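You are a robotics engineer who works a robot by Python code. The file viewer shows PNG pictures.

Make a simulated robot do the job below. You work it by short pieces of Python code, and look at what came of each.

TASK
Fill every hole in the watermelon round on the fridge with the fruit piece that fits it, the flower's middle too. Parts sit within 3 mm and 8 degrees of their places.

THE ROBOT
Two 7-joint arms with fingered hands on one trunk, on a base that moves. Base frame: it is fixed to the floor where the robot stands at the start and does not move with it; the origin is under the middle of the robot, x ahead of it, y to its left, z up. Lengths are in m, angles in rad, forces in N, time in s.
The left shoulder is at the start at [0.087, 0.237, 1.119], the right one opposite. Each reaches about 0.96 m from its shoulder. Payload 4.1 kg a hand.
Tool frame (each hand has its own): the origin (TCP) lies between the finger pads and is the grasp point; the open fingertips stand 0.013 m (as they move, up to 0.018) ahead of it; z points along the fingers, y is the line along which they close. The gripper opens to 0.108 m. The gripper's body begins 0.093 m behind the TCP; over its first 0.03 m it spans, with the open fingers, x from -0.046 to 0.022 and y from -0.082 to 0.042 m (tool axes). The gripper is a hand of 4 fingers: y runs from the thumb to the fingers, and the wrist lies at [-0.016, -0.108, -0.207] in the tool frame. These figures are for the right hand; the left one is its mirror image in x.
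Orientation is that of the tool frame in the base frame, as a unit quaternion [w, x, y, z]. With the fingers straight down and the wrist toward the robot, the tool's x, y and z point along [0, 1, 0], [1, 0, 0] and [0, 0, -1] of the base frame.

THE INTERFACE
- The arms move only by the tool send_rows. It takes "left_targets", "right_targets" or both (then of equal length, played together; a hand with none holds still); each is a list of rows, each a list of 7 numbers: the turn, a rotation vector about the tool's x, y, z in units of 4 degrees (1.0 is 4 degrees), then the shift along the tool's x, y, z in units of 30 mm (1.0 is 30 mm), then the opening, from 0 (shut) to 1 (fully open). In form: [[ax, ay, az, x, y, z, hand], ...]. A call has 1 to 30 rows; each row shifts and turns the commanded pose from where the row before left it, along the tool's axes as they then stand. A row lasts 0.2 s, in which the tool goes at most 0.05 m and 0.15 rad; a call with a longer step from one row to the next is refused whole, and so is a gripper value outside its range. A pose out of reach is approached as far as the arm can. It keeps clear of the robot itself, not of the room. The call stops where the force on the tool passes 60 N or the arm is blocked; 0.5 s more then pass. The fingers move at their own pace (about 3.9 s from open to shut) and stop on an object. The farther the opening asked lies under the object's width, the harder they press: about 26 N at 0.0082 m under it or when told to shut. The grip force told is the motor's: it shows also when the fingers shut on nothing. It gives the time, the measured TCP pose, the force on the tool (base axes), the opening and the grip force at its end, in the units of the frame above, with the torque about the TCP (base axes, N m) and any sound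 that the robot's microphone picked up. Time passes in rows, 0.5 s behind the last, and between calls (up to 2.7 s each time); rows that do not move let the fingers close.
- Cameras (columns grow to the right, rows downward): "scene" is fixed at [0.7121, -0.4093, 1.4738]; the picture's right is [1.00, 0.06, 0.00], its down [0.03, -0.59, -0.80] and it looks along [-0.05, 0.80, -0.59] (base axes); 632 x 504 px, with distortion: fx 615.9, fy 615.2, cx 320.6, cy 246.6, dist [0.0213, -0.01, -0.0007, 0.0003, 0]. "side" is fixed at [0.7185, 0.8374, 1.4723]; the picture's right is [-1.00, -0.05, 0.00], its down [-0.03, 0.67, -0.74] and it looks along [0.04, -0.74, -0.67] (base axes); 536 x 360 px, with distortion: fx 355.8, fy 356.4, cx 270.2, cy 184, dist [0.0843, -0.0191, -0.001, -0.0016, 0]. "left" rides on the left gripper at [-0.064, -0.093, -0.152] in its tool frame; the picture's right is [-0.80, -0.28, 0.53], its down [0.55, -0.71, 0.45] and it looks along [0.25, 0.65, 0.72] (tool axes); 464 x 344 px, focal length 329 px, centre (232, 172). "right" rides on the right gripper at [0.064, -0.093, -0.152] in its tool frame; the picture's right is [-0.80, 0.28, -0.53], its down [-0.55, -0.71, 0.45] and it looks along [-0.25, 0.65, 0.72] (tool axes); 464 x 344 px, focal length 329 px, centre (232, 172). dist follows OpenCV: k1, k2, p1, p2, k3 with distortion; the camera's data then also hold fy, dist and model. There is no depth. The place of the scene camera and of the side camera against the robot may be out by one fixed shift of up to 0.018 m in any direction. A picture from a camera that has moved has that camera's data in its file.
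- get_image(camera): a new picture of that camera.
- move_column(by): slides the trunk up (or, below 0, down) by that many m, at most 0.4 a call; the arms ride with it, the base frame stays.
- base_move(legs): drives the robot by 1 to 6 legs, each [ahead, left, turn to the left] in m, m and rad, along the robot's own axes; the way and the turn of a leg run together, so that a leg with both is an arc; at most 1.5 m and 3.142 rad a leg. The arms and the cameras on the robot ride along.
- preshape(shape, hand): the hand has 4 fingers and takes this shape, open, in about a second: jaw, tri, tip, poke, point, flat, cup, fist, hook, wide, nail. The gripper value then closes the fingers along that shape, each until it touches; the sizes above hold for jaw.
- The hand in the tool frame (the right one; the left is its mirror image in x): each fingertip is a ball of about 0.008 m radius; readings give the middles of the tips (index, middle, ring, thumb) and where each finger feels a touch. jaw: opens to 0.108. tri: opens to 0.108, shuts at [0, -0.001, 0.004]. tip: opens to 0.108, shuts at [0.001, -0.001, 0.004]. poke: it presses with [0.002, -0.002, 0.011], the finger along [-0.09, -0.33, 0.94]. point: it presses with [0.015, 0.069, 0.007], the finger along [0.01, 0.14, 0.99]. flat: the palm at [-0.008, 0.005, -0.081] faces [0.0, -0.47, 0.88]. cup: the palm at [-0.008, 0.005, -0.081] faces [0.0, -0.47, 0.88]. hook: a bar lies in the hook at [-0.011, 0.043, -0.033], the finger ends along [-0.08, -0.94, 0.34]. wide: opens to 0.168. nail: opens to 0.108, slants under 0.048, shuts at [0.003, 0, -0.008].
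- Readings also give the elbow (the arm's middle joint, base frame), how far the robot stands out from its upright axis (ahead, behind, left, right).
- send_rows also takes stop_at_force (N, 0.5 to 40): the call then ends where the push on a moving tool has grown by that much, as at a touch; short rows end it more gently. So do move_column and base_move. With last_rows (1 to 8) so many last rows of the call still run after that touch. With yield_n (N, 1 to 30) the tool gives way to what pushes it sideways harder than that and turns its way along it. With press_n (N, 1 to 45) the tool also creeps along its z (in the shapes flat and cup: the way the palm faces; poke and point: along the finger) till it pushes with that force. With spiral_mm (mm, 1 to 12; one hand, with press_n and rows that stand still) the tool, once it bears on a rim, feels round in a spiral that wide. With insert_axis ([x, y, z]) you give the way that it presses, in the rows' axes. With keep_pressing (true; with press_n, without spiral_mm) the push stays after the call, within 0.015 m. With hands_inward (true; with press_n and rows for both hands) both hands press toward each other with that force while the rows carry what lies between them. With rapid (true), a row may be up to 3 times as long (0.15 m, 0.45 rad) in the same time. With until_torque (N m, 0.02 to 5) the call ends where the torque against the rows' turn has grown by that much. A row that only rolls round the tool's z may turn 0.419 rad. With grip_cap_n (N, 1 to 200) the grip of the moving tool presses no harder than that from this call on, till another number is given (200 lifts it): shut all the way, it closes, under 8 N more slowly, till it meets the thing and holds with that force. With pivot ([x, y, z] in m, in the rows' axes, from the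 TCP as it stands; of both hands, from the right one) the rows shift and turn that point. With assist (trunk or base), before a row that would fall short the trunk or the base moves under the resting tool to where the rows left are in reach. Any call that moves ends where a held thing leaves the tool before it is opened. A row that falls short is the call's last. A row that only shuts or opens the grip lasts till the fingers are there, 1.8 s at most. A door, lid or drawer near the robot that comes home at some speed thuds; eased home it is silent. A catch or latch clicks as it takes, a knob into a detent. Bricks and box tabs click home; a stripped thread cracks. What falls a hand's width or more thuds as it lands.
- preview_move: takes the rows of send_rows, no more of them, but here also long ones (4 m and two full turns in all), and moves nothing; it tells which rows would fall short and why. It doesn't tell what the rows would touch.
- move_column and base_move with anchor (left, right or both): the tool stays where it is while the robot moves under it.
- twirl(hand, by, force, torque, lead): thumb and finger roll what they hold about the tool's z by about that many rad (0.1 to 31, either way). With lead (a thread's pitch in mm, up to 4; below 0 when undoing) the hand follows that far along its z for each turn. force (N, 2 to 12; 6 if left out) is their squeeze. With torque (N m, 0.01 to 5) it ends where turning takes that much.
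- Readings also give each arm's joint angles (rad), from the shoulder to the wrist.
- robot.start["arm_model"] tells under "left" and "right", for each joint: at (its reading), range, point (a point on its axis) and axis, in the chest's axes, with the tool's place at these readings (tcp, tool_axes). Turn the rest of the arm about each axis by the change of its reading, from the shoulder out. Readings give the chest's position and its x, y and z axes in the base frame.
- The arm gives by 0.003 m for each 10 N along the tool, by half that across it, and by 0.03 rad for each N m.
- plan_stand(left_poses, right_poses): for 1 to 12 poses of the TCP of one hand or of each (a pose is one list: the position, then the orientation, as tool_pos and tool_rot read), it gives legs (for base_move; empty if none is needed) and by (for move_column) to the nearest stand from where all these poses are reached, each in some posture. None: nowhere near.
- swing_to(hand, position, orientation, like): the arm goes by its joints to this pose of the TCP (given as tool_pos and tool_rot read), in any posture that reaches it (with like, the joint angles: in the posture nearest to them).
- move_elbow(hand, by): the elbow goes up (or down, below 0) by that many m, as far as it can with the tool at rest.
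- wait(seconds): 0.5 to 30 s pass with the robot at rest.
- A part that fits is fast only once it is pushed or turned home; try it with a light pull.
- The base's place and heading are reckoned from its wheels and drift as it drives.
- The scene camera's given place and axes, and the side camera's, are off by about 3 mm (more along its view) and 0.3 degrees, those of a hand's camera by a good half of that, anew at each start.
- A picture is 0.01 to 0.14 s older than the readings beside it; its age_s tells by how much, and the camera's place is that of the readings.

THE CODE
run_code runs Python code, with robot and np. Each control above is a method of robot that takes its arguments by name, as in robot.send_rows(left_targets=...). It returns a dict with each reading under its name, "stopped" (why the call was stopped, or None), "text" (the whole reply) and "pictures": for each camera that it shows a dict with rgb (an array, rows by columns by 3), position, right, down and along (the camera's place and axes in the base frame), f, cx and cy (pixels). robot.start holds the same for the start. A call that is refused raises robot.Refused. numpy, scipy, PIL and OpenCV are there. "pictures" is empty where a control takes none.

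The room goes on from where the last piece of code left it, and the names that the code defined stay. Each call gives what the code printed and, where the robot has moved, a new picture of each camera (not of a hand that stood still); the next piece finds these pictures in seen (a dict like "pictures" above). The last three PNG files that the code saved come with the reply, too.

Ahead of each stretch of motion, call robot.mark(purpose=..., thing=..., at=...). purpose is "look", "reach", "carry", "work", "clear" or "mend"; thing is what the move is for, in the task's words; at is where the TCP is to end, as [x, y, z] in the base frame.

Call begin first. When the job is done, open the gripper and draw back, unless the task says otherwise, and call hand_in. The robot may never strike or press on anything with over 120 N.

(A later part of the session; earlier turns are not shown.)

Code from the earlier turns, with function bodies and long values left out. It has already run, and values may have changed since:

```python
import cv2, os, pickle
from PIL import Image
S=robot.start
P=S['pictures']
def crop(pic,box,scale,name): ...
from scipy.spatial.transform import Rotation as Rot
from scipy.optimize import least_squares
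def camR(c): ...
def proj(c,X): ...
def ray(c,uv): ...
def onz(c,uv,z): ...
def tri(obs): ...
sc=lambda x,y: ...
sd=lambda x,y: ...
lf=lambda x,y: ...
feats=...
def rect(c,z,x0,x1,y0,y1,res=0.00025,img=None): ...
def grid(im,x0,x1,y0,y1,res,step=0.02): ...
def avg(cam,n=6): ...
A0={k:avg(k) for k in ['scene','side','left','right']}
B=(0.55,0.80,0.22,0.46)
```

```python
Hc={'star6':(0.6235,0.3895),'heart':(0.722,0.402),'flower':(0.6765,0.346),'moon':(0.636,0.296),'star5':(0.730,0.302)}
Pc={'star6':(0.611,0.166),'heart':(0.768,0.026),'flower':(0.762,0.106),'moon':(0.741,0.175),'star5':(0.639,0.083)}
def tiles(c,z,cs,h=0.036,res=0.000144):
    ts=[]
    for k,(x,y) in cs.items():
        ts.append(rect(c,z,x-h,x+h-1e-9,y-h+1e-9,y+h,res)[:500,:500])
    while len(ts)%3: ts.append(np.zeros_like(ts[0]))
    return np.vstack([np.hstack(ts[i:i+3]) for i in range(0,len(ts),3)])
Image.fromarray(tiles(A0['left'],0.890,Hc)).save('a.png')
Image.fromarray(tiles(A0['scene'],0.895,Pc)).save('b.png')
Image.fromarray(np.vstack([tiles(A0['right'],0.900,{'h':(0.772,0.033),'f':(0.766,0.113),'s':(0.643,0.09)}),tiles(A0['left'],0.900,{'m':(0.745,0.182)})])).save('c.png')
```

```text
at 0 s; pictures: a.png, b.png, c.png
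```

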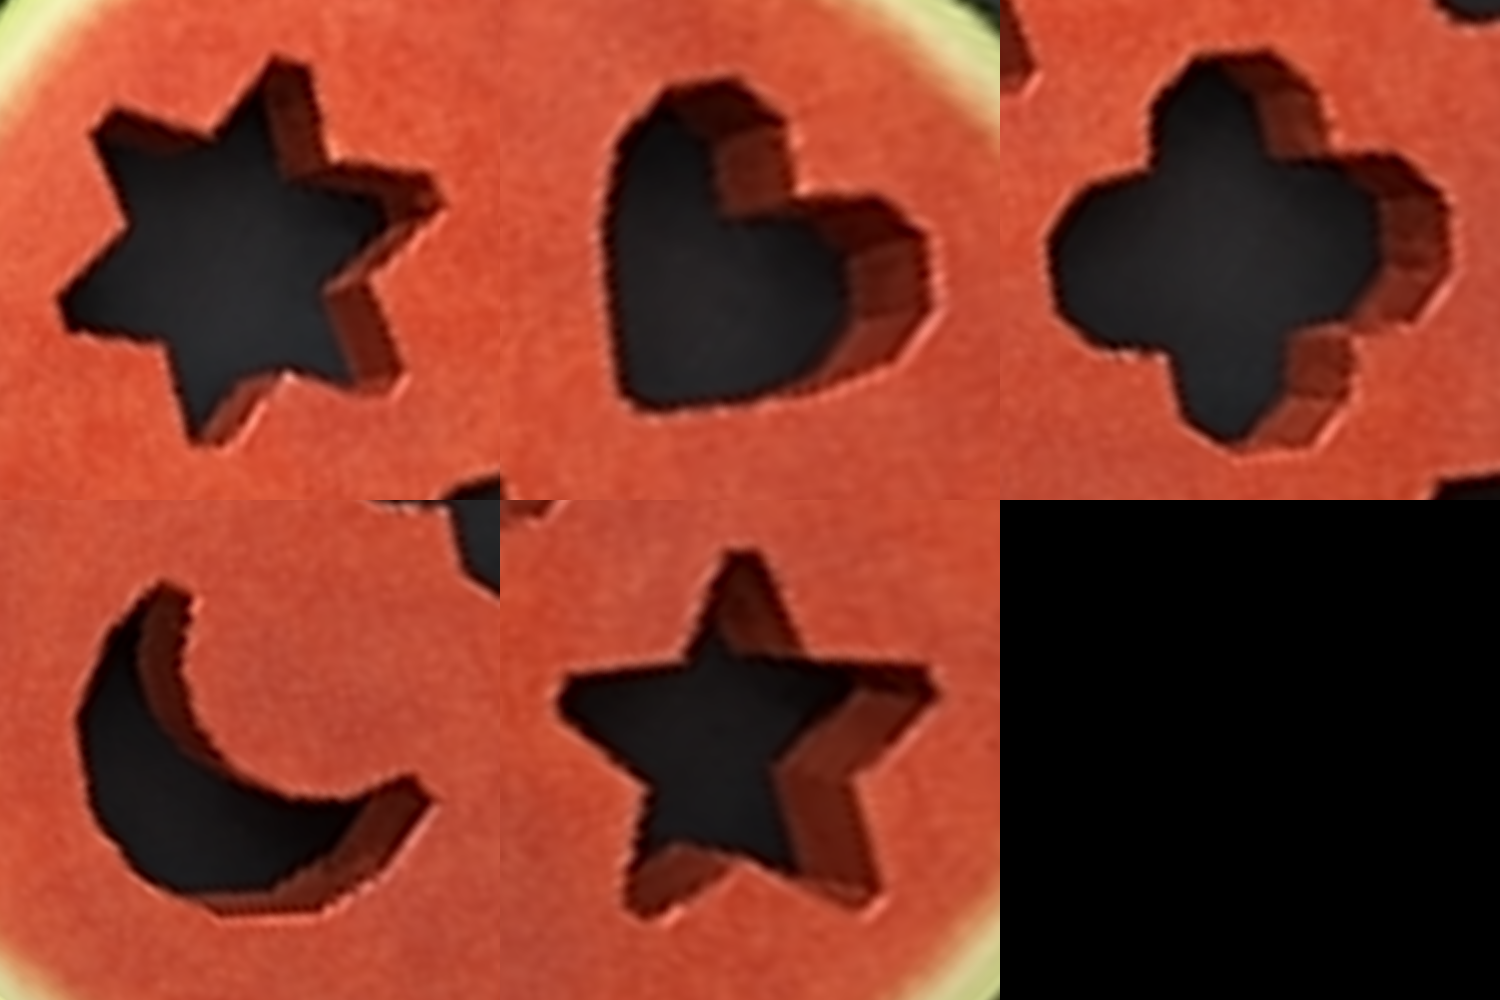

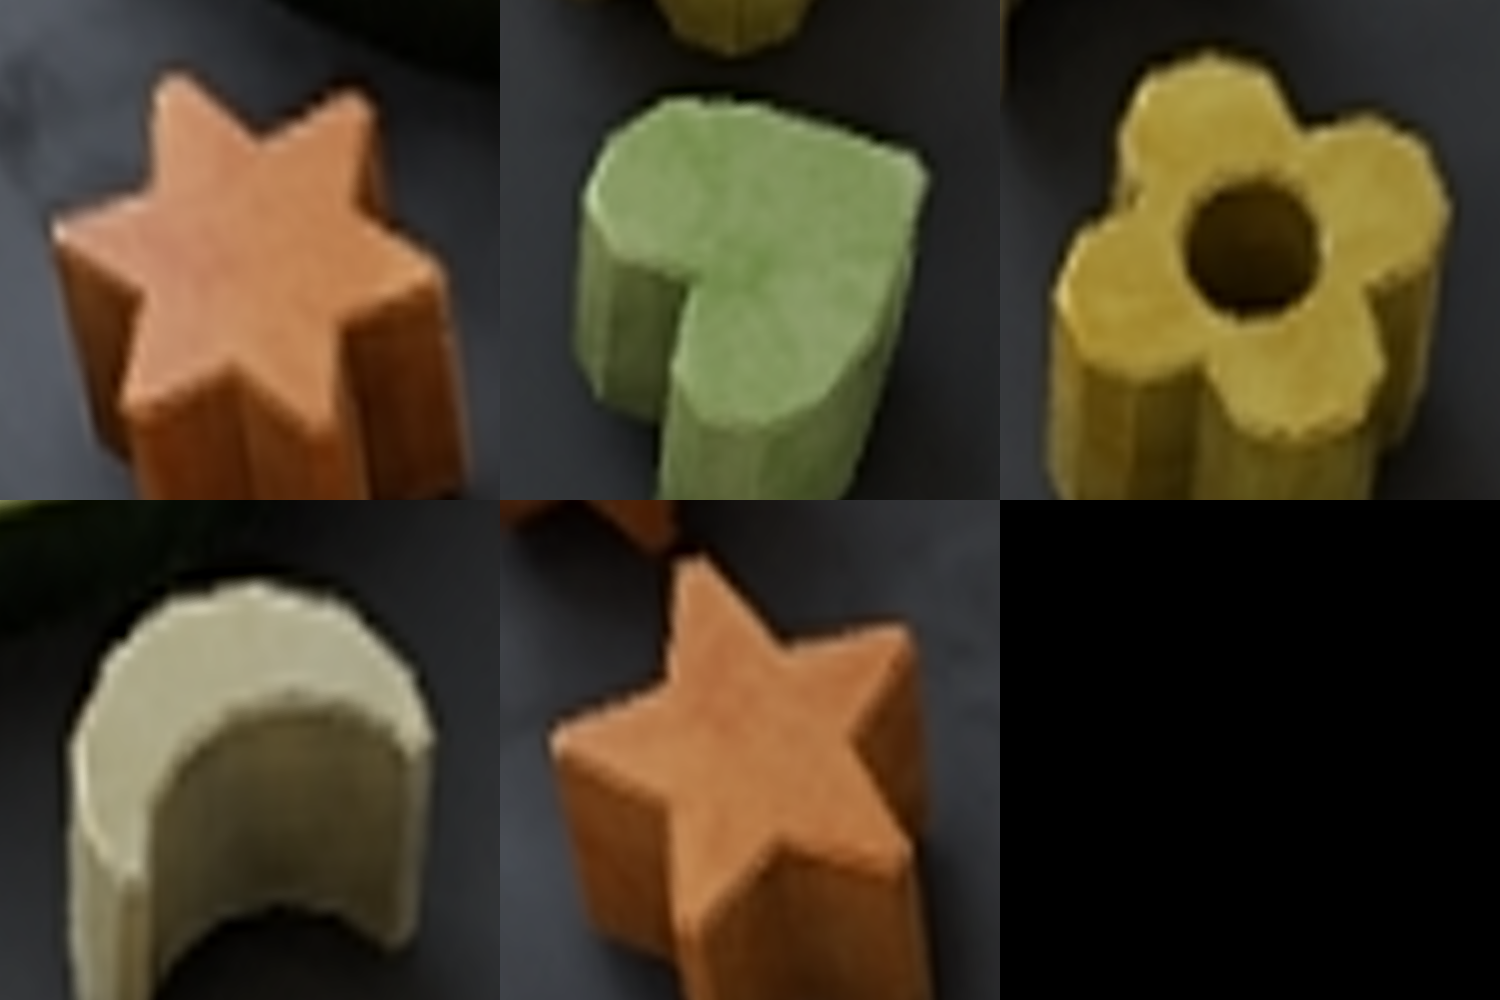

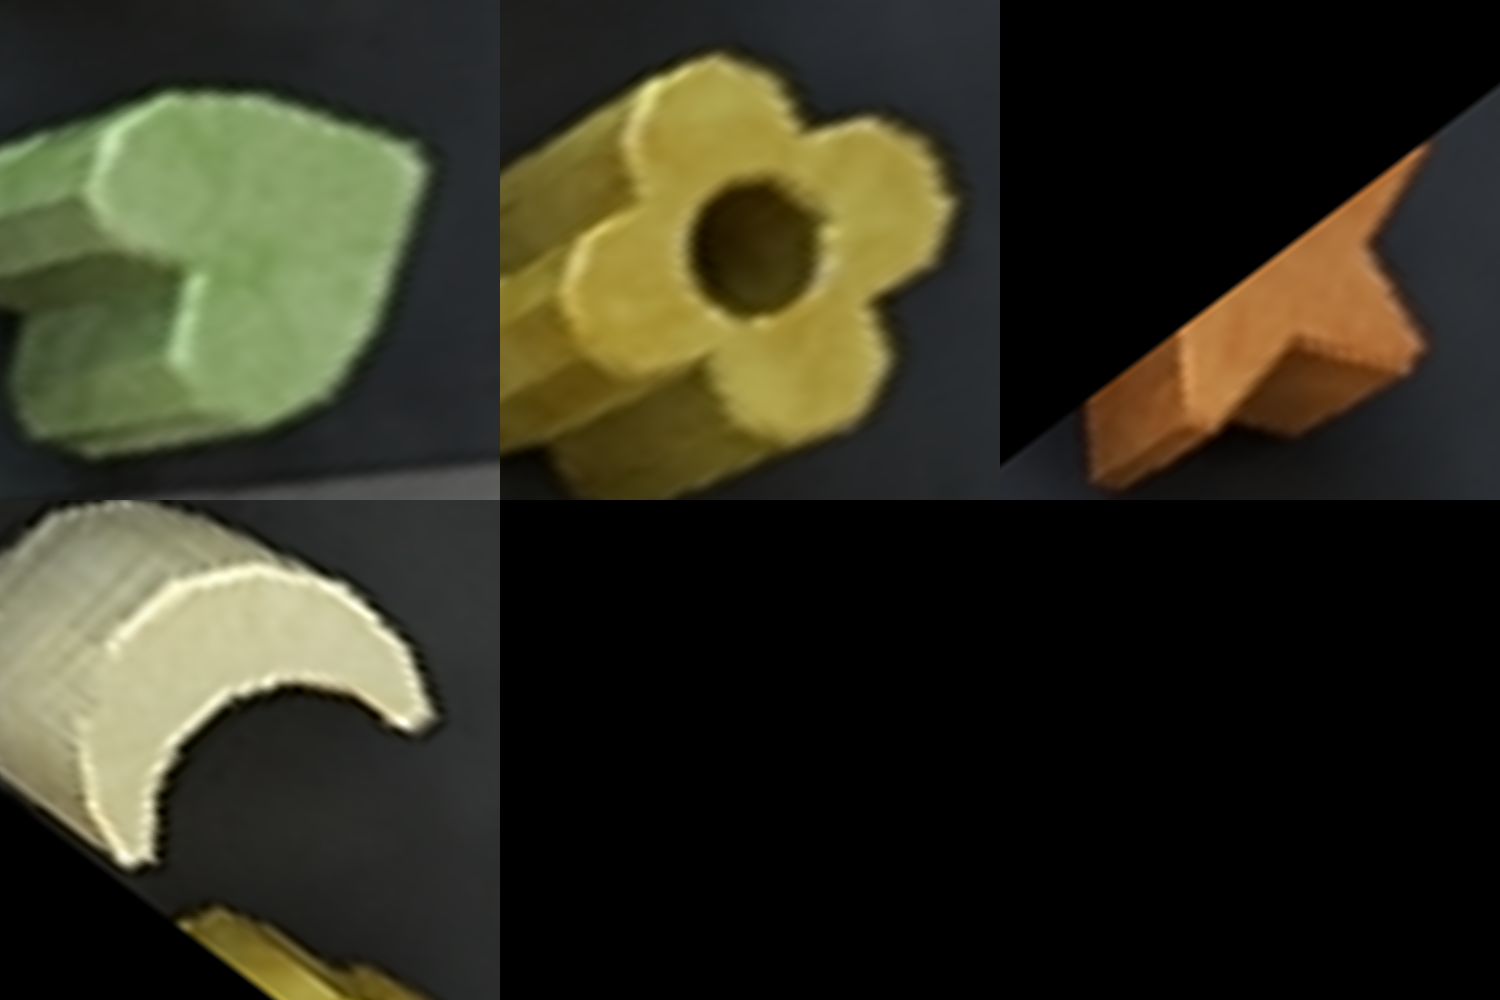

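```python
from scipy.ndimage import map_coordinates, gaussian_filter
def R2(a): return np.array([[np.cos(a),-np.sin(a)],[np.sin(a),np.cos(a)]])
clicks={
'star6':[(275,56),(308,66),(328,162),(428,173),(441,207),(364,276),(403,372),(385,396),(285,372),(224,446),(192,442),(166,346),(68,331),(57,299),(128,226),(91,131),(117,106),(214,135)],
'heart':[(294,196),(381,195),(427,233),(436,302),(398,362),(305,398),(140,412),(120,395),(103,230),(118,140),(168,85),(235,76),(283,116)],
'flower':[(331,152),(396,155),(444,196),(451,262),(416,321),(351,334),(350,395),(311,446),(236,453),(183,415),(169,353),(103,349),(55,310),(48,242),(85,189),(150,171),(153,106),(199,55),(270,50),(320,90)],
'moon':[(164,80),(192,92),(184,160),(200,225),(238,272),(290,296),(355,297),(413,274),(433,299),(390,362),(320,412),(222,416),(140,378),(92,308),(78,220),(108,138)],
'star5':[(226,50),(260,50),(303,156),(428,164),(440,194),(354,275),(382,389),(356,412),(246,362),(148,422),(122,402),(143,288),(56,209),(66,178),(186,162)]}
NS={'star6':6,'heart':1,'flower':4,'moon':1,'star5':5}
th0={'star6':17.5,'heart':-129,'flower':5,'moon':52,'star5':91.5}
def symmetrize(V,n):
    out=np.zeros_like(V);c=0
    for k in range(n):
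        for m in (1,-1):
            W=(V*[1,m])@R2(2*np.pi*k/n).T
            idx=np.argmin(((V[:,None]-W[None])**2).sum(2),1); out+=W[idx];c+=1
    return out/c
HS={};HP={}
for k,v in clicks.items():
    v=np.array(v,float); W=np.c_[Hc[k][0]-.036+v[:,0]*.000144,Hc[k][1]+.036-v[:,1]*.000144][::-1]
    m=cv2.moments((W*1000).astype(np.float32)); c=np.array([m['m10'],m['m01']])/m['m00']/1000
    V=symmetrize((W-c)@R2(np.radians(th0[k])),NS[k]); HS[k]=V; HP[k]=np.r_[c,np.radians(th0[k])]
    print(k,HP[k],np.round(V*1000,1).tolist())
def offset(V,d):
    e=np.roll(V,-1,0)-V; e/=np.linalg.norm(e,axis=1,keepdims=True); n=np.c_[e[:,1],-e[:,0]]; n0=np.roll(n,1,0)
    return V+d*(n+n0)/(1+(n*n0).sum(1))[:,None]
def inpoly(V,Q):
    x,y=Q[...,0][...,None],Q[...,1][...,None]; a=V;b=np.roll(V,-1,0)
    c=((a[:,1]>y)!=(b[:,1]>y))&(x<(b[:,0]-a[:,0])*(y-a[:,1])/(b[:,1]-a[:,1]+1e-15)+a[:,0])
    return c.sum(-1)%2==1
def symbasis(V,n):
    N=len(V);M=np.zeros((2*N,2*N));c=0
    for k in range(n):
        for m in (1,-1):
            T=R2(2*np.pi*k/n)@np.diag([1,m]);W=V@T.T
            idx=np.argmin(((V[:,None]-W[None])**2).sum(2),1)
            for i,j in enumerate(idx): M[2*i:2*i+2,2*j:2*j+2]+=T
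            c+=1
    u,s,vt=np.linalg.svd(M/c); return u[:,s>0.5]
circ=lambda r,n=24:r*np.c_[np.cos(np.arange(n)*2*np.pi/n),np.sin(np.arange(n)*2*np.pi/n)]
# sample = (i,j,t,h,kind): local point = V[i]*(1-t)+V[j]*t , height fraction h (1 top, 0 bottom); kind 0 horizontal,1 vertical
def samples_ring(V,h,step=0.0015,m=0.001):
    o=[];N=len(V)
    for i in range(N):
        j=(i+1)%N;L=np.linalg.norm(V[j]-V[i]); n=max(1,int((L-2*m)/step)+1)
        ts=[.5] if n==1 else np.linspace(m/L,1-m/L,n)
        o+=[(i,j,t,h,0) for t in ts]
    return o
def spts(V,H,s):
    i=s[:,0].astype(int);j=s[:,1].astype(int);t=s[:,2:3]
    p=np.c_[V[i]*(1-t)+V[j]*t,(s[:,3]-1)*H]
    d=np.c_[V[j]-V[i],np.zeros(len(s))]; d[s[:,4]==1]=[0,0,1]; d[s[:,4]==-1]=[0,0,-1]
    return p,d/np.linalg.norm(d,axis=1,keepdims=True)
def prism_samples(V,H,R,t,campos,step=0.0015):
    c=R.T@(campos-t); N=len(V)
    e=np.roll(V,-1,0)-V; n=np.c_[e[:,1],-e[:,0]]; front=((c[:2]-V)*n).sum(1)>0
    o=[s+(0 if front[s[0]] else 1,) for s in samples_ring(V,1,step)]   # last: silhouette sign
    o2=[s+(-1,) for s in samples_ring(V,0,step) if front[s[0]]]
    for i in range(N):
        cvx=e[i-1,0]*e[i,1]-e[i-1,1]*e[i,0]>0
        if front[i]!=front[i-1] and cvx:
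            o2+=[(i,i,0,h,1 if front[i-1] else -1,1) for h in np.linspace(.08,.92,int(H/step/1.3))]
    o2=np.array(o2,float).reshape(-1,6); p,_=spts(V,H,o2)
    d=c-p; ss=np.linspace(0.03,1,40)[None,:,None]*((0-p[:,2])/d[:,2])[:,None,None]
    occ=inpoly(offset(V,-0.0002),(p[:,None]+d[:,None]*ss)[...,:2]).any(1)
    return np.vstack([np.array(o,float),o2[~occ]])
def prep(c):
    if 'g' not in c: c['g']=gaussian_filter(c['rgb'].astype(float),(0.5,0.5,0))
    return c['g']
def search(c,uv,n,r):
    g=prep(c); s=np.arange(-r-0.5,r+0.51,0.125)
    q=uv[:,None]+n[:,None]*s[None,:,None]
    prof=cv2.remap(g.astype(np.float32),q[...,0].astype(np.float32),q[...,1].astype(np.float32),cv2.INTER_CUBIC)
    G=np.linalg.norm(prof[:,8:]-prof[:,:-8],axis=2); ss=s[4:-4]
    k=np.argmax(G*np.exp(-ss**2/(2*(1.2*r)**2))*np.c_[np.zeros(len(G)),(G[:,1:-1]>=G[:,2:])&(G[:,1:-1]>=G[:,:-2]),np.zeros(len(G))],1); ii=np.arange(len(k))
    ok=(k>0)&(k<len(ss)-1); k=np.clip(k,1,len(ss)-2)
    a,b,cc=G[ii,k-1],G[ii,k],G[ii,k+1]; d=ss[k]+0.125*np.clip(0.5*(a-cc)/(a-2*b+cc-1e-9),-1,1)
    Hh,Ww=g.shape[:2]; ok&=(uv[:,0]>3)&(uv[:,0]<Ww-4)&(uv[:,1]>3)&(uv[:,1]<Hh-4)
    return uv+n*d[:,None],b,ok
def imnormal(c,X,D):
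    uv=proj(c,X); t=proj(c,X+D*1e-4)-uv; t/=np.linalg.norm(t,axis=1,keepdims=True); return uv,np.c_[-t[:,1],t[:,0]]
Rz=lambda a:Rot.from_rotvec([0,0,a]).as_matrix()
def q2R(q): return Rot.from_quat([q[1],q[2],q[3],q[0]]).as_matrix()
def R2q(R):
    q=Rot.from_matrix(R).as_quat(); return [float(q[3]),float(q[0]),float(q[1]),float(q[2])]
```

```text
star6 [0.62309661 0.38916701 0.30543262] [[0.0, 17.6], [-12.0, 25.7], [-16.2, 23.3], [-15.2, 8.8], [-28.3, 2.4], [-28.3, -2.4], [-15.2, -8.8], [-16.2, -23.3], [-12.0, -25.7], [-0.0, -17.6], [12.0, -25.7], [16.2, -23.3], [15.2, -8.8], [28.3, -2.4], [28.3, 2.4], [15.2, 8.8], [16.2, 23.3], [12.0, 25.7]]
heart [ 0.72162525  0.40030235 -2.25147474] [[-19.6, -9.1], [-19.6, -17.9], [-12.6, -24.8], [-2.2, -25.7], [9.8, -18.9], [26.5, -1.9], [26.5, 1.9], [9.8, 18.9], [-2.2, 25.7], [-12.6, 24.8], [-19.6, 17.9], [-19.6, 9.1], [-11.6, 0.0]]
flower [0.67658131 0.34567988 0.08726646] [[12.0, 22.4], [5.1, 28.7], [-5.1, 28.7], [-12.0, 22.4], [-13.2, 13.2], [-22.4, 12.0], [-28.7, 5.1], [-28.7, -5.1], [-22.4, -12.0], [-13.2, -13.2], [-12.0, -22.4], [-5.1, -28.7], [5.1, -28.7], [12.0, -22.4], [13.2, -13.2], [22.4, -12.0], [28.7, -5.1], [28.7, 5.1], [22.4, 12.0], [13.2, 13.2]]
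moon [0.63123873 0.29029426 0.90757121] [[7.3, 25.9], [-4.6, 22.2], [-13.5, 12.2], [-16.8, 0.0], [-13.5, -12.2], [-4.6, -22.2], [7.3, -25.9], [18.6, -25.0], [19.7, -20.6], [11.6, -15.8], [5.8, -8.3], [3.9, 0.0], [5.8, 8.3], [11.6, 15.8], [19.7, 20.6], [18.6, 25.0]]
star5 [0.72972721 0.30202983 1.59697627] [[12.8, 9.3], [11.0, 26.2], [6.5, 27.7], [-4.9, 15.0], [-21.5, 18.6], [-24.4, 14.7], [-15.8, 0.0], [-24.4, -14.7], [-21.5, -18.6], [-4.9, -15.0], [6.5, -27.7], [11.0, -26.2], [12.8, -9.3], [28.4, -2.4], [28.4, 2.4]]
at 0 s; pictures: none, as the robot has not moved
```

```python
names=list(HS)
PS={k:offset(HS[k],-0.0008) for k in names}; PS['peg']=circ(0.0087,16); NS['peg']=16
BAS={k:symbasis(PS[k],NS[k]) for k in PS}
G={'shift':np.array([.004,.007,.005]),'zm':np.array([.890]),'zb':np.array([.869]),'H':np.array([.032]),'Hpeg':np.array([.038]),'clr':np.array([.0008]),'rpeg':np.array([.0087]),'rfl':np.array([.0097])}
SIG={'shift':.012,'zm':.02,'zb':.02,'H':.01,'Hpeg':.01,'clr':.002,'rpeg':.002,'rfl':.002}
for c in ['scene','side']: G['cam_'+c]=np.zeros(6); SIG['cam_'+c]=np.r_[.002,.002,.004,[.0035]*3]
for c in ['left','right']: G['cam_'+c]=np.zeros(6); SIG['cam_'+c]=np.r_[.0012,.0012,.002,[.002]*3]
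for c in ['scene','side','left','right']: G['b_'+c]=np.zeros(1); SIG['b_'+c]=.3
for k in names:
    G['h_'+k]=HP[k].copy(); SIG['h_'+k]=np.array([.02,.02,.3]); G['s_'+k]=np.zeros(BAS[k].shape[1]); SIG['s_'+k]=.0005
# initial piece poses from clicked points in the scene top view
pc={'star6':([(440,272),(58,228)],[(27.5,0),(-27.5,0)]),'heart':([(423,168),(190,277)],[(25.7,0),(-10.5,0)]),'flower':([(368,290),(140,203)],[(17.7,0),(-17.7,0)]),
'moon':([(424,247),(133,380)],[(18.5,22.8),(18.5,-22.8)]),'star5':([(195,57),(286,345)],[(27.6,0),(-15,0)])}
for k,(px,lo) in pc.items():
    v=np.array(px,float); W=np.c_[Pc[k][0]-.036+v[:,0]*.000144,Pc[k][1]+.036-v[:,1]*.000144]+[.004,.007]; lo=np.array(lo)/1000
    if k=='flower': lo=lo@R2(-np.pi/4).T
    a=np.arctan2(*(W[0]-W[1])[::-1])-np.arctan2(*(lo[0]-lo[1])[::-1])
    G['p_'+k]=np.r_[W.mean(0)-R2(a)@lo.mean(0),a]; SIG['p_'+k]=np.array([.02,.02,.3])
pb=onz(P['scene'],sc(148,625),0.863)[0]; print('peg base',pb, [onz(P['scene'],sc(137,539),z)[0] for z in (.895,.90,.905)])
G['p_peg']=np.r_[pb[:2]+[.004,.007],0]; SIG['p_peg']=np.array([.02,.02,.001])
G0={k:v.copy() for k,v in G.items()}; G0['shift']=np.zeros(3)
def cal(name,pic,g=None,extra=None):
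    g=g or G; prep(pic); c=dict(pic); R=camR(pic); e=g['cam_'+name]+(0 if extra is None else extra)
    c['position']=pic['position']+e[:3]@R+(g['shift'] if name in('scene','side') else 0)
    c['right'],c['down'],c['along']=Rot.from_rotvec(e[3:]).as_matrix()@R
    return c
def hshape(k,g=None):
    g=g or G; return HS[k]+(BAS[k]@g['s_'+k]).reshape(-1,2)
def pshape(k,g=None):
    g=g or G; return circ(g['rpeg'][0],24) if k=='peg' else offset(hshape(k,g),-g['clr'][0])
def pH(k,g=None):
    g=g or G; return g['Hpeg' if k=='peg' else 'H'][0]
def obj(o,g):
    t,k=o.split('_')
    if t=='h': p=g[o]; return hshape(k,g),0.02,Rz(p[2]),np.r_[p[:2],g['zm']]
    if t=='p': p=g[o]; return pshape(k,g),pH(k,g),Rz(p[2]),np.r_[p[:2],g['zb']+pH(k,g)]
    if t=='c': p=g['p_flower']; return circ(g['rfl'][0]),0.02,Rz(p[2]),np.r_[p[:2],g['zb']+g['H']]
def vcam(v,g): return cal(v['cam'],v['pic'],g,g.get('v_'+v['id']))
def collect(views,r,gmin=12):
    obs=[]
    for v in views:
        c=vcam(v,G)
        for o in v['objs']:
            V,H,R,t=obj(o,G)
            s=prism_samples(V,H,R,t,c['position']) if o[0]=='p' else np.array([x+(-1,) for x in samples_ring(V,1)],float)
            p,d=spts(V,H,s); uv,n=imnormal(c,p@R.T+t,d@R.T)
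            q,gm,ok=search(c,uv,n,r); ok&=gm>gmin
            if 'mask' in v: ok&=v['mask'][np.clip(uv[:,1].round().astype(int),0,v['mask'].shape[0]-1),np.clip(uv[:,0].round().astype(int),0,v['mask'].shape[1]-1)]
            gg=prep(c).mean(2); sg=np.sign(map_coordinates(gg,(q-n)[:,::-1].T,order=1)-map_coordinates(gg,(q+n)[:,::-1].T,order=1))
            if ok.sum()>3: obs.append((v,o,s[ok],q[ok],n[ok],np.minimum(gm[ok]/35,1),sg[ok]*np.minimum(gm[ok]/70,1)))
    return obs
def bundle(views,r,keys=None,verbose=False):
    obs=collect(views,r); keys=keys or list(G); sz=np.cumsum([0]+[len(G[k]) for k in keys])
    sig=np.concatenate([np.ones(len(G[k]))*SIG[k] for k in keys]); x00=np.concatenate([G0[k] for k in keys])
    def un(x):
        g=dict(G); y=x00+x*sig
        for i,k in enumerate(keys): g[k]=y[sz[i]:sz[i+1]]
        return g
    def raw(g):
        cs={v['id']:vcam(v,g) for v in views}; ob={}; out=[]
        for v,o,s,q,n,w,sg in obs:
            if o not in ob: ob[o]=obj(o,g)
            V,H,R,t=ob[o]; p,_=spts(V,H,s); out.append(((q-proj(cs[v['id']],p@R.T+t))*n).sum(1)-sg*g['b_'+v['cam']][0])
        return out
    x=(np.concatenate([G[k] for k in keys])-x00)/sig; w0=np.concatenate([o[5] for o in obs])
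    r0=np.concatenate(raw(un(x))); J=np.stack([(np.concatenate(raw(un(x+1e-4*e)))-r0)/1e-4 for e in np.eye(len(x))],1); dx=np.zeros(len(x))
    for it in range(8):
        rr=r0+J@dx; w=w0**2/(1+(rr/(0.25*r))**2)/0.6**2
        A=J.T@(J*w[:,None])+np.eye(len(x)); dx=-np.linalg.solve(A,J.T@(w*r0)+x)
    G.update(un(x+dx)); sd=np.sqrt(np.diag(np.linalg.inv(A)))*sig
    if verbose:
        print(' '.join('%s/%s:%.2f'%(o[0]['id'],o[1],np.median(abs(e))) for o,e in zip(obs,raw(G))))
        for i,k in enumerate(keys):
            if not k.startswith('s_'): print(k,np.round(G[k],4),'+-',np.round(sd[sz[i]:sz[i+1]],4))
def overlay(c,items,box=None,scale=4):
    allp=[]
    for V,H,R,t,kind in items:
        s=prism_samples(V,H,R,t,c['position'],0.001) if kind=='p' else np.array([x+(0,) for x in samples_ring(V,1,0.001)],float)
        allp.append((proj(c,spts(V,H,s)[0]@R.T+t),kind))
    if box is None:
        a=np.vstack([p for p,_ in allp]); Hh,Ww=c['rgb'].shape[:2]; box=(max(0,int(a[:,0].min()-12)),max(0,int(a[:,1].min()-12)),min(Ww,int(a[:,0].max()+12)),min(Hh,int(a[:,1].max()+12)))
    x0,y0,x1,y1=box; im=cv2.resize(c['rgb'][y0:y1,x0:x1],None,fx=scale,fy=scale,interpolation=cv2.INTER_CUBIC)
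    for p,kind in allp:
        for u,v in p: cv2.circle(im,(int(round((u-x0+.5)*scale-.5)),int(round((v-y0+.5)*scale-.5))),1,(0,255,255) if kind=='p' else (80,120,255),-1)
    return im
allh=['h_'+k for k in names]; allp=['p_'+k for k in names]
m=np.ones((360,536),bool); m[:175,335:]=False
views=[dict(id='sc0',cam='scene',pic=A0['scene'],objs=allh+allp+['p_peg','c_f']),dict(id='sd0',cam='side',pic=A0['side'],objs=allh+allp+['p_peg','c_f'],mask=m),
 dict(id='l0',cam='left',pic=A0['left'],objs=allh+['p_moon','p_flower']),dict(id='r0',cam='right',pic=A0['right'],objs=['p_heart','p_flower','p_star5','c_f'])]
for i in ('l0','r0'): G['v_'+i]=np.zeros(6);G0['v_'+i]=np.zeros(6);SIG['v_'+i]=np.r_[[.0005]*3,[.0015]*3]
for r in (3,2.5,2,1.5,1.2): bundle(views,r)
bundle(views,1.2,verbose=True)
for v,n,s in zip(views,'abc',(4,7,4)): Image.fromarray(overlay(vcam(v,G),[obj(o,G)+(o[0],) for o in v['objs']],scale=s)).save(n+'.png')
```

```text
peg base [0.55650446 0.14364182 0.863     ] [array([0.55439929, 0.15142722, 0.895     ]), array([0.55576159, 0.14658335, 0.9       ]), array([0.5571239 , 0.14173947, 0.905     ])]
sc0/h_star6:0.10 sc0/h_heart:0.12 sc0/h_flower:0.08 sc0/h_moon:0.08 sc0/h_star5:0.09 sc0/p_star6:0.24 sc0/p_heart:0.14 sc0/p_flower:0.13 sc0/p_moon:0.12 sc0/p_star5:0.16 sc0/p_peg:0.16 sc0/c_f:0.10 sd0/h_star6:0.10 sd0/h_heart:0.07 sd0/h_flower:0.10 sd0/h_moon:0.10 sd0/h_star5:0.10 sd0/p_star6:0.15 sd0/p_heart:0.14 sd0/p_flower:0.15 sd0/p_moon:0.13 sd0/p_star5:0.13 sd0/p_peg:0.29 sd0/c_f:0.15 l0/h_star6:0.12 l0/h_heart:0.10 l0/h_flower:0.11 l0/h_moon:0.10 l0/h_star5:0.11 l0/p_moon:0.11 l0/p_flower:0.14 r0/p_heart:0.10 r0/p_flower:0.11 r0/p_star5:0.12 r0/c_f:0.14
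shift [0.0034 0.0073 0.0011] +- [0.002  0.0023 0.0024]
zm [0.8855] +- [0.0017]
zb [0.8674] +- [0.0017]
H [0.0295] +- [0.0001]
Hpeg [0.0405] +- [0.0008]
clr [0.0004] +- [0.0001]
rpeg [0.0085] +- [0.0001]
rfl [0.0097] +- [0.0001]
cam_scene [ 0.0003 -0.0008  0.0067  0.0017 -0.0029  0.0006] +- [0.0017 0.0018 0.0027 0.0012 0.0013 0.0012]
cam_side [ 0.0002 -0.0014  0.0039  0.0003  0.0016  0.0005] +- [0.0017 0.0018 0.0025 0.0015 0.0013 0.0014]
cam_left [ 0.0004 -0.     -0.0006 -0.     -0.0014  0.0007] +- [0.001  0.001  0.0014 0.0017 0.0016 0.0014]
cam_right [-0.0002 -0.0003 -0.0002  0.0016  0.0003  0.001 ] +- [0.001  0.001  0.0014 0.0016 0.0017 0.0016]
b_scene [-0.2088] +- [0.0355]
b_side [-0.0553] +- [0.0276]
b_left [-0.216] +- [0.0476]
b_right [0.0316] +- [0.0555]
h_star6 [0.6238 0.3881 0.3094] +- [0.0013 0.0012 0.0037]
h_heart [ 0.723   0.3995 -2.2511] +- [0.0015 0.0013 0.0077]
h_flower [0.6777 0.3442 0.1023] +- [0.0014 0.0012 0.0053]
h_moon [0.6318 0.2881 0.8859] +- [0.0013 0.0011 0.0083]
h_star5 [0.7316 0.3002 1.6005] +- [0.0014 0.0012 0.0039]
p_star6 [ 0.6173  0.1725 -0.1066] +- [0.0013 0.0011 0.0049]
p_heart [0.7745 0.035  0.4721] +- [0.0015 0.0012 0.0054]
p_flower [0.7677 0.114  0.3847] +- [0.0015 0.0012 0.0036]
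p_moon [ 0.7423  0.1895 -1.1048] +- [0.0015 0.0011 0.0078]
p_star5 [0.6451 0.0917 1.8755] +- [0.0013 0.0011 0.0034]
p_peg [ 0.5643  0.1492 -0.    ] +- [0.0013 0.0013 0.001 ]
v_l0 [ 0.0001 -0.     -0.     -0.     -0.0008  0.0004] +- [0.0005 0.0005 0.0005 0.0014 0.0014 0.0013]
v_r0 [-0.     -0.0001 -0.      0.0009  0.0002  0.0005] +- [0.0005 0.0005 0.0005 0.0014 0.0014 0.0013]
at 0 s; pictures: a.png, b.png, c.png
```

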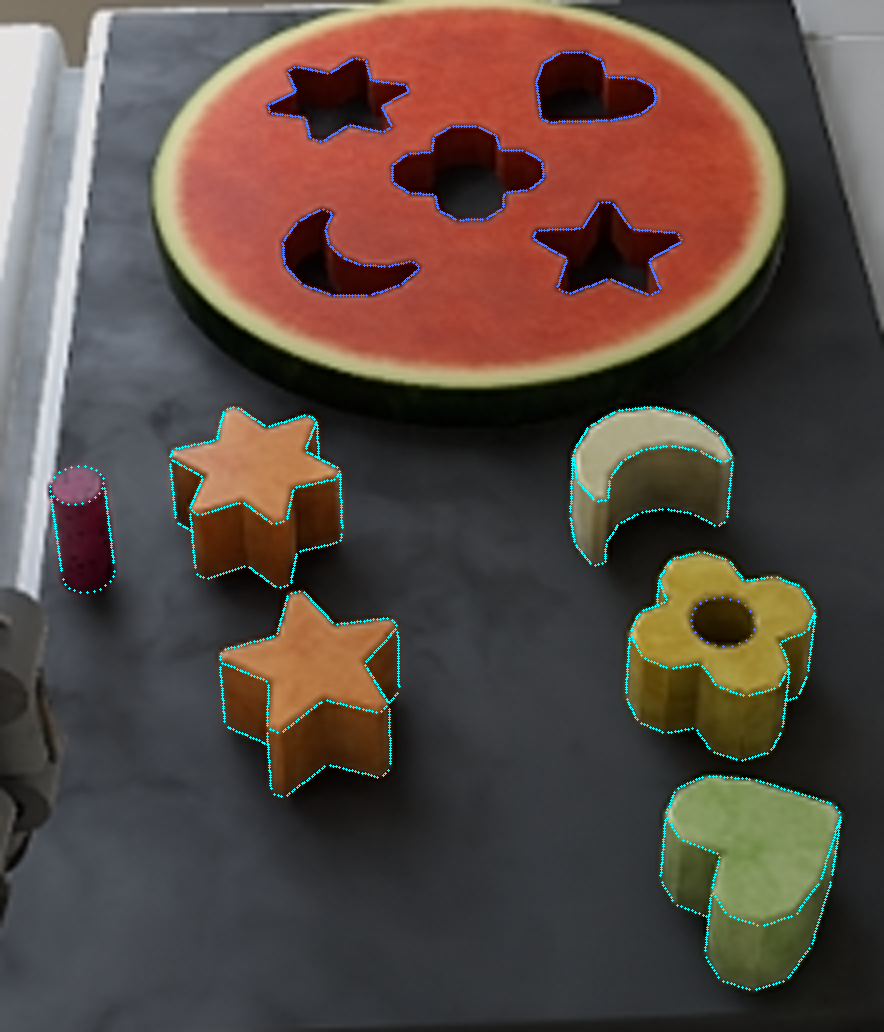

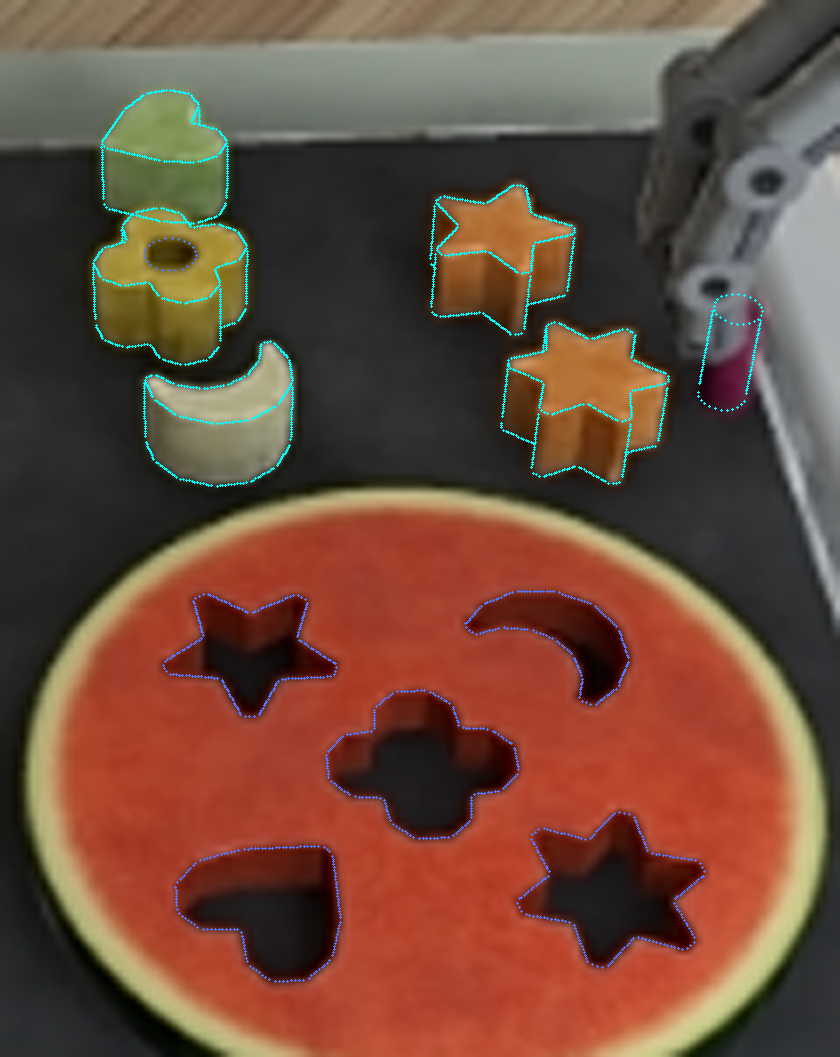

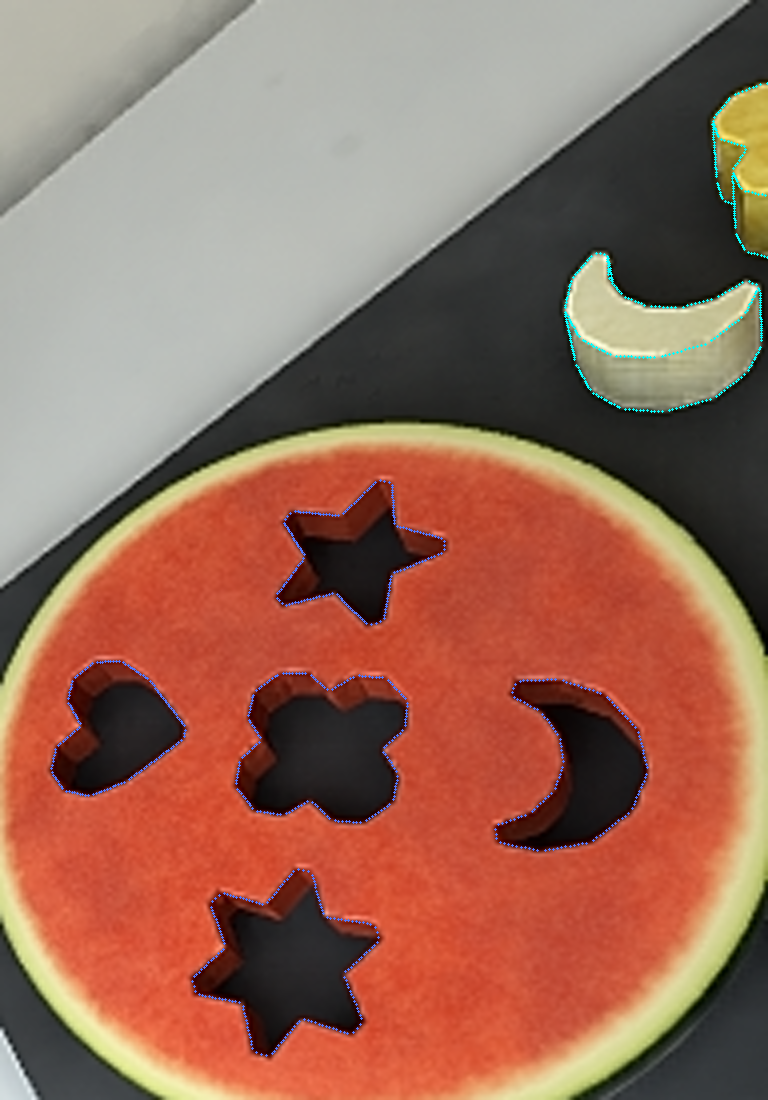

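```python
AM=S['arm_model']
def fk(h,q,chest=None,full=False):
    m=AM[h]; R=np.eye(3);t=np.zeros(3);pts=[]
    for a,p,q0,qi in zip(m['axis'],m['point'],m['at'],q):
        p=np.array(p); pts.append(R@p+t); Ri=Rot.from_rotvec(np.array(a)/np.linalg.norm(a)*(qi-q0)).as_matrix(); t=t+R@(p-Ri@p); R=R@Ri
    cp=np.array(S['chest position']) if chest is None else chest; CA=np.array(S['chest axes']).T
    pos=cp+CA@(R@np.array(m['tcp'])+t); Rt=CA@R@np.array(m['tool_axes']).T
    return (pos,Rt,np.array(pts)@CA.T+cp) if full else (pos,Rt)
print(fk('left',S['left_joint angles'],full=True))
RD=np.array([[0,1,0],[1,0,0],[0,0,-1.]])
def Rt(psi): return Rz(np.radians(psi))@RD
def ik(h,pos,R,q0,chest=None):
    lo,hi=np.array(AM[h]['range']).T; q0=np.clip(q0,lo+.06,hi-.06)
    def f(q):
        p,Rr=fk(h,q,chest); return np.r_[(p-pos)*10,Rot.from_matrix(Rr@R.T).as_rotvec()*2,0.005*(q-q0)]
    r=least_squares(f,q0,bounds=(lo+.05,hi-.05),max_nfev=40); return r.x,np.linalg.norm(r.fun[:6])/10
sh={'left':np.array([.087,.237,1.119]),'right':np.array([.087,-.233,1.125])}
for h in ('left','right'):
  print(h,list(range(-150,151,20)))
  for o in allp+['p_peg']+allh:
    pos=np.r_[G[o][:2],.895]
    print('%9s'%o,' '.join('%.2f'%np.linalg.norm(pos+Rt(a)@[.016 if h=='left' else -.016,-.108,-.207]-sh[h]) for a in range(-150,151,20)))
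pts=np.array(AM['left']['point']); print(np.linalg.norm(pts[3]-pts[1]),np.linalg.norm(pts[5]-pts[3]))
for k in names: print(k,np.degrees(G['p_'+k][2]),np.degrees(G['h_'+k][2]))
c=cal('side',A0['side'])
for z in (0,.15,.25,.3): print(z,onz(c,[(405,240),(425,226),(430,325),(465,358)],z).round(3).tolist())
print(onz(c,[(430,305),(380,140),(440,298)],.85))
crop(A0['side'],(336,0,536,360),3,'a.png')
```

```text
(array([0.56697717, 0.40667343, 1.13551236]), array([[-3.44173007e-04,  1.00002283e+00,  1.67106847e-03],
       [ 1.00000081e+00,  3.50887577e-04, -1.04128685e-05],
       [-6.93429059e-06,  1.67071579e-03, -1.00002327e+00]]), array([[0.06970266, 0.1670007 , 1.11128574],
       [0.08633846, 0.23830564, 1.11865962],
       [0.12682228, 0.34570702, 1.11604355],
       [0.24495556, 0.58802416, 1.12915846],
       [0.31608797, 0.53495311, 1.19453076],
       [0.45833481, 0.42281685, 1.34225613],
       [0.49155433, 0.42278288, 1.29841827]]))
left [-150, -130, -110, -90, -70, -50, -30, -10, 10, 30, 50, 70, 90, 110, 130, 150]
  p_star6 0.63 0.61 0.58 0.55 0.51 0.47 0.45 0.43 0.43 0.44 0.47 0.50 0.54 0.58 0.61 0.63
  p_heart 0.81 0.78 0.75 0.71 0.67 0.64 0.62 0.61 0.61 0.63 0.67 0.70 0.74 0.77 0.80 0.82
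 p_flower 0.79 0.76 0.73 0.70 0.66 0.62 0.60 0.58 0.59 0.60 0.63 0.67 0.70 0.74 0.77 0.79
   p_moon 0.76 0.74 0.71 0.67 0.64 0.60 0.57 0.55 0.55 0.56 0.59 0.62 0.66 0.69 0.73 0.75
  p_star5 0.67 0.64 0.61 0.58 0.54 0.50 0.48 0.47 0.47 0.49 0.52 0.56 0.60 0.63 0.66 0.68
    p_peg 0.58 0.56 0.53 0.49 0.46 0.42 0.39 0.38 0.38 0.40 0.43 0.46 0.50 0.54 0.56 0.58
  h_star6 0.67 0.66 0.64 0.61 0.58 0.54 0.50 0.47 0.45 0.45 0.46 0.49 0.52 0.56 0.60 0.63
  h_heart 0.77 0.76 0.74 0.71 0.67 0.63 0.60 0.57 0.55 0.55 0.56 0.59 0.62 0.66 0.70 0.73
 h_flower 0.71 0.70 0.67 0.64 0.61 0.57 0.53 0.51 0.49 0.49 0.51 0.54 0.57 0.61 0.65 0.68
   h_moon 0.65 0.64 0.61 0.58 0.55 0.51 0.47 0.45 0.44 0.44 0.46 0.50 0.53 0.57 0.60 0.63
  h_star5 0.75 0.74 0.71 0.68 0.65 0.61 0.57 0.55 0.54 0.54 0.56 0.59 0.63 0.67 0.70 0.73
right [-150, -130, -110, -90, -70, -50, -30, -10, 10, 30, 50, 70, 90, 110, 130, 150]
  p_star6 0.78 0.77 0.75 0.73 0.69 0.66 0.62 0.59 0.57 0.56 0.57 0.59 0.62 0.66 0.70 0.73
  p_heart 0.84 0.83 0.80 0.77 0.73 0.70 0.66 0.64 0.63 0.63 0.65 0.69 0.72 0.76 0.79 0.82
 p_flower 0.87 0.86 0.84 0.81 0.77 0.73 0.70 0.67 0.66 0.66 0.67 0.70 0.74 0.77 0.81 0.84
   p_moon 0.89 0.88 0.86 0.83 0.80 0.76 0.72 0.69 0.67 0.67 0.68 0.71 0.74 0.78 0.82 0.85
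  p_star5 0.75 0.74 0.72 0.69 0.66 0.62 0.58 0.56 0.54 0.54 0.55 0.58 0.61 0.65 0.69 0.72
    p_peg 0.72 0.72 0.70 0.67 0.64 0.60 0.57 0.53 0.51 0.50 0.51 0.53 0.56 0.60 0.64 0.67
  h_star6 0.93 0.93 0.92 0.90 0.87 0.83 0.79 0.76 0.73 0.71 0.71 0.73 0.75 0.79 0.83 0.86
  h_heart 1.01 1.00 0.99 0.97 0.93 0.90 0.86 0.83 0.80 0.79 0.79 0.81 0.84 0.87 0.91 0.95
 h_flower 0.93 0.93 0.92 0.89 0.86 0.83 0.79 0.75 0.73 0.72 0.72 0.74 0.77 0.80 0.84 0.88
   h_moon 0.86 0.86 0.85 0.82 0.79 0.75 0.72 0.68 0.66 0.65 0.65 0.67 0.70 0.73 0.77 0.81
  h_star5 0.95 0.94 0.92 0.90 0.86 0.83 0.79 0.76 0.74 0.73 0.73 0.75 0.79 0.82 0.86 0.89
0.38415067356442323 0.34385067980156736
star6 -6.106463179497115 17.729646224052047
heart 27.05157784052286 -128.98007448369964
flower 22.041168778116766 5.862662783202604
moon -63.30280304165614 50.76072662494225
star5 107.45544632407051 91.70421527018229
0 [[0.084, -0.378, 0.0], [-0.043, -0.48, -0.0], [0.087, 0.073, 0.0], [-0.008, 0.197, 0.0]]
0.15 [[0.149, -0.254, 0.15], [0.035, -0.346, 0.15], [0.152, 0.151, 0.15], [0.066, 0.262, 0.15]]
0.25 [[0.192, -0.171, 0.25], [0.087, -0.256, 0.25], [0.195, 0.203, 0.25], [0.116, 0.306, 0.25]]
0.3 [[0.214, -0.129, 0.3], [0.113, -0.211, 0.3], [0.217, 0.229, 0.3], [0.141, 0.328, 0.3]]
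[[ 0.44272846  0.47773815  0.85      ]
 [ 0.44026485 -0.05095532  0.85      ]
 [ 0.42011311  0.46203947  0.85      ]]
at 0 s; pictures: a.png
```

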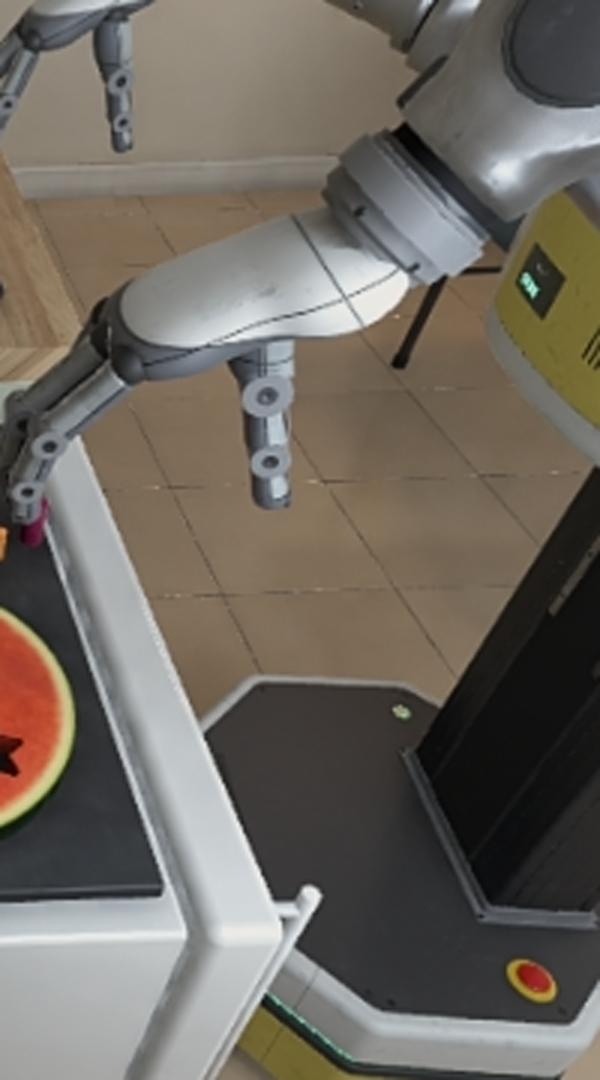

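```python
plan={'flower':(-23,-39),'star6':(-36,-12),'star5':(-18.5,-34),'moon':(-63,51),'heart':(72,-84),'peg':(-20,-20)}
def rows_between(p0,R0,p1,R1,g0,g1,n=None,v=0.035,w=0.12):
    rv=Rot.from_matrix(R0.T@R1).as_rotvec()
    n=n or max(1,int(np.ceil(max(np.linalg.norm(p1-p0)/v,np.linalg.norm(rv)/w))))
    rows=[];R=R0
    for i in range(n):
        rows.append(list(rv/n/np.radians(4))+list(R.T@(p1-p0)/n/.03)+[g0+(g1-g0)*(i+1)/n]); R=R@Rot.from_rotvec(rv/n).as_matrix()
    return [[float(x) for x in r] for r in rows]
p0=np.array(S['left_tool_pos']);R0=q2R(S['left_tool_rot'])
poses=[]
for k,(a,b) in plan.items():
    pa=np.r_[G['p_'+k][:2],.895]; pb=np.r_[G['h_'+(k if k!='peg' else 'flower')][:2],.90]
    poses+=[list(pa)+R2q(Rt(a)),list(pb)+R2q(Rt(b))]
    r=robot.preview_move(left_targets=rows_between(p0,R0,pa,Rt(a),1,1,n=12)+rows_between(pa,Rt(a),pb,Rt(b),1,1,n=18))
    print(k,r['text'])
print(r.keys())
print(robot.plan_stand(left_poses=[[float(x) for x in p] for p in poses]))
q=np.array(S['left_joint angles'])
for dx in (0,.08):
 for dz in (0,.08,.15):
  ch=np.array(S['chest position'])+[dx,0,dz]
  for pos,a in ((np.r_[G['p_heart'][:2],.895],72),(np.r_[G['h_heart'][:2],.9],-84)):
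    qq=q
    for s in np.linspace(0.25,1,4): qq,e=ik('left',p0+(pos-p0)*s,Rt(a*s),qq,ch)
    print(dx,dz,a,qq.round(2),round(e,4),fk('left',qq,ch,True)[2][3].round(2))
```

```text
flower every row is in reach
left fingertips at the last pose, as now bent (base frame): [[0.719, 0.298, 0.898], [0.732, 0.312, 0.898], [0.743, 0.326, 0.902], [0.634, 0.387, 0.9]]
star6 every row is in reach
left fingertips at the last pose, as now bent (base frame): [[0.681, 0.366, 0.898], [0.686, 0.384, 0.898], [0.69, 0.402, 0.902], [0.565, 0.407, 0.899]]
star5 every row is in reach
left fingertips at the last pose, as now bent (base frame): [[0.777, 0.258, 0.897], [0.788, 0.273, 0.897], [0.798, 0.288, 0.902], [0.684, 0.339, 0.899]]
moon every row is in reach
left fingertips at the last pose, as now bent (base frame): [[0.677, 0.329, 0.897], [0.662, 0.342, 0.898], [0.648, 0.353, 0.902], [0.587, 0.245, 0.899]]
heart every row is in reach
left fingertips at the last pose, as now bent (base frame): [[0.72, 0.337, 0.897], [0.739, 0.338, 0.897], [0.757, 0.34, 0.901], [0.723, 0.46, 0.899]]
peg every row is in reach
left fingertips at the last pose, as now bent (base frame): [[0.731, 0.314, 0.897], [0.738, 0.331, 0.897], [0.745, 0.348, 0.902], [0.622, 0.371, 0.899]]
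dict_keys(['stopped', 'text', 'every row is in reach', 'left fingertips at the last pose, as now bent (base frame)', 'pictures'])
{'stopped': None, 'text': 'legs: [[0.075, 0.0, 0.0], [0.0, 0.0, -0.262]]\nby: 0.0', 'legs': [[0.075, 0.0, 0.0], [0.0, 0.0, -0.262]], 'by': 0.0, 'pictures': {}}
0 0 72 [ 1.52  0.17 -1.32  0.87  1.01 -1.88  2.17] 0.0 [0.47 0.16 1.1 ]
0 0 -84 [ 1.06  0.85 -0.38  0.98  1.61 -1.74 -1.21] 0.0 [0.39 0.46 1.05]
0 0.08 72 [ 1.4   0.09 -1.3   0.75  0.88 -1.79  2.16] 0.0 [0.46 0.15 1.12]
0 0.08 -84 [ 0.98  0.8  -0.43  0.91  1.59 -1.64 -1.31] 0.0 [0.39 0.45 1.09]
0 0.15 72 [ 1.34 -0.05 -1.33  0.47  0.83 -1.62  2.1 ] 0.0 [0.43 0.1  1.16]
0 0.15 -84 [ 0.96  0.73 -0.45  0.76  1.55 -1.57 -1.45] 0.0 [0.39 0.43 1.14]
0.08 0 72 [ 1.56  0.38 -1.43  1.41  1.26 -1.96  2.54] 0.0 [0.56 0.23 1.13]
0.08 0 -84 [ 0.77  0.93 -0.17  1.45  1.65 -1.78 -0.98] 0.0 [0.4  0.51 0.99]
0.08 0.08 72 [ 1.37  0.31 -1.37  1.34  1.04 -1.96  2.51] 0.0 [0.55 0.23 1.13]
0.08 0.08 -84 [ 0.68  0.89 -0.23  1.41  1.59 -1.68 -1.09] 0.0 [0.39 0.51 1.04]
0.08 0.15 72 [ 1.24  0.23 -1.35  1.22  0.87 -1.9   2.46] 0.0 [0.53 0.22 1.15]
0.08 0.15 -84 [ 0.66  0.91 -0.4   1.33  1.64 -1.5  -1.2 ] 0.0 [0.38 0.51 1.1 ]
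at 0 s; pictures: scene, side
```

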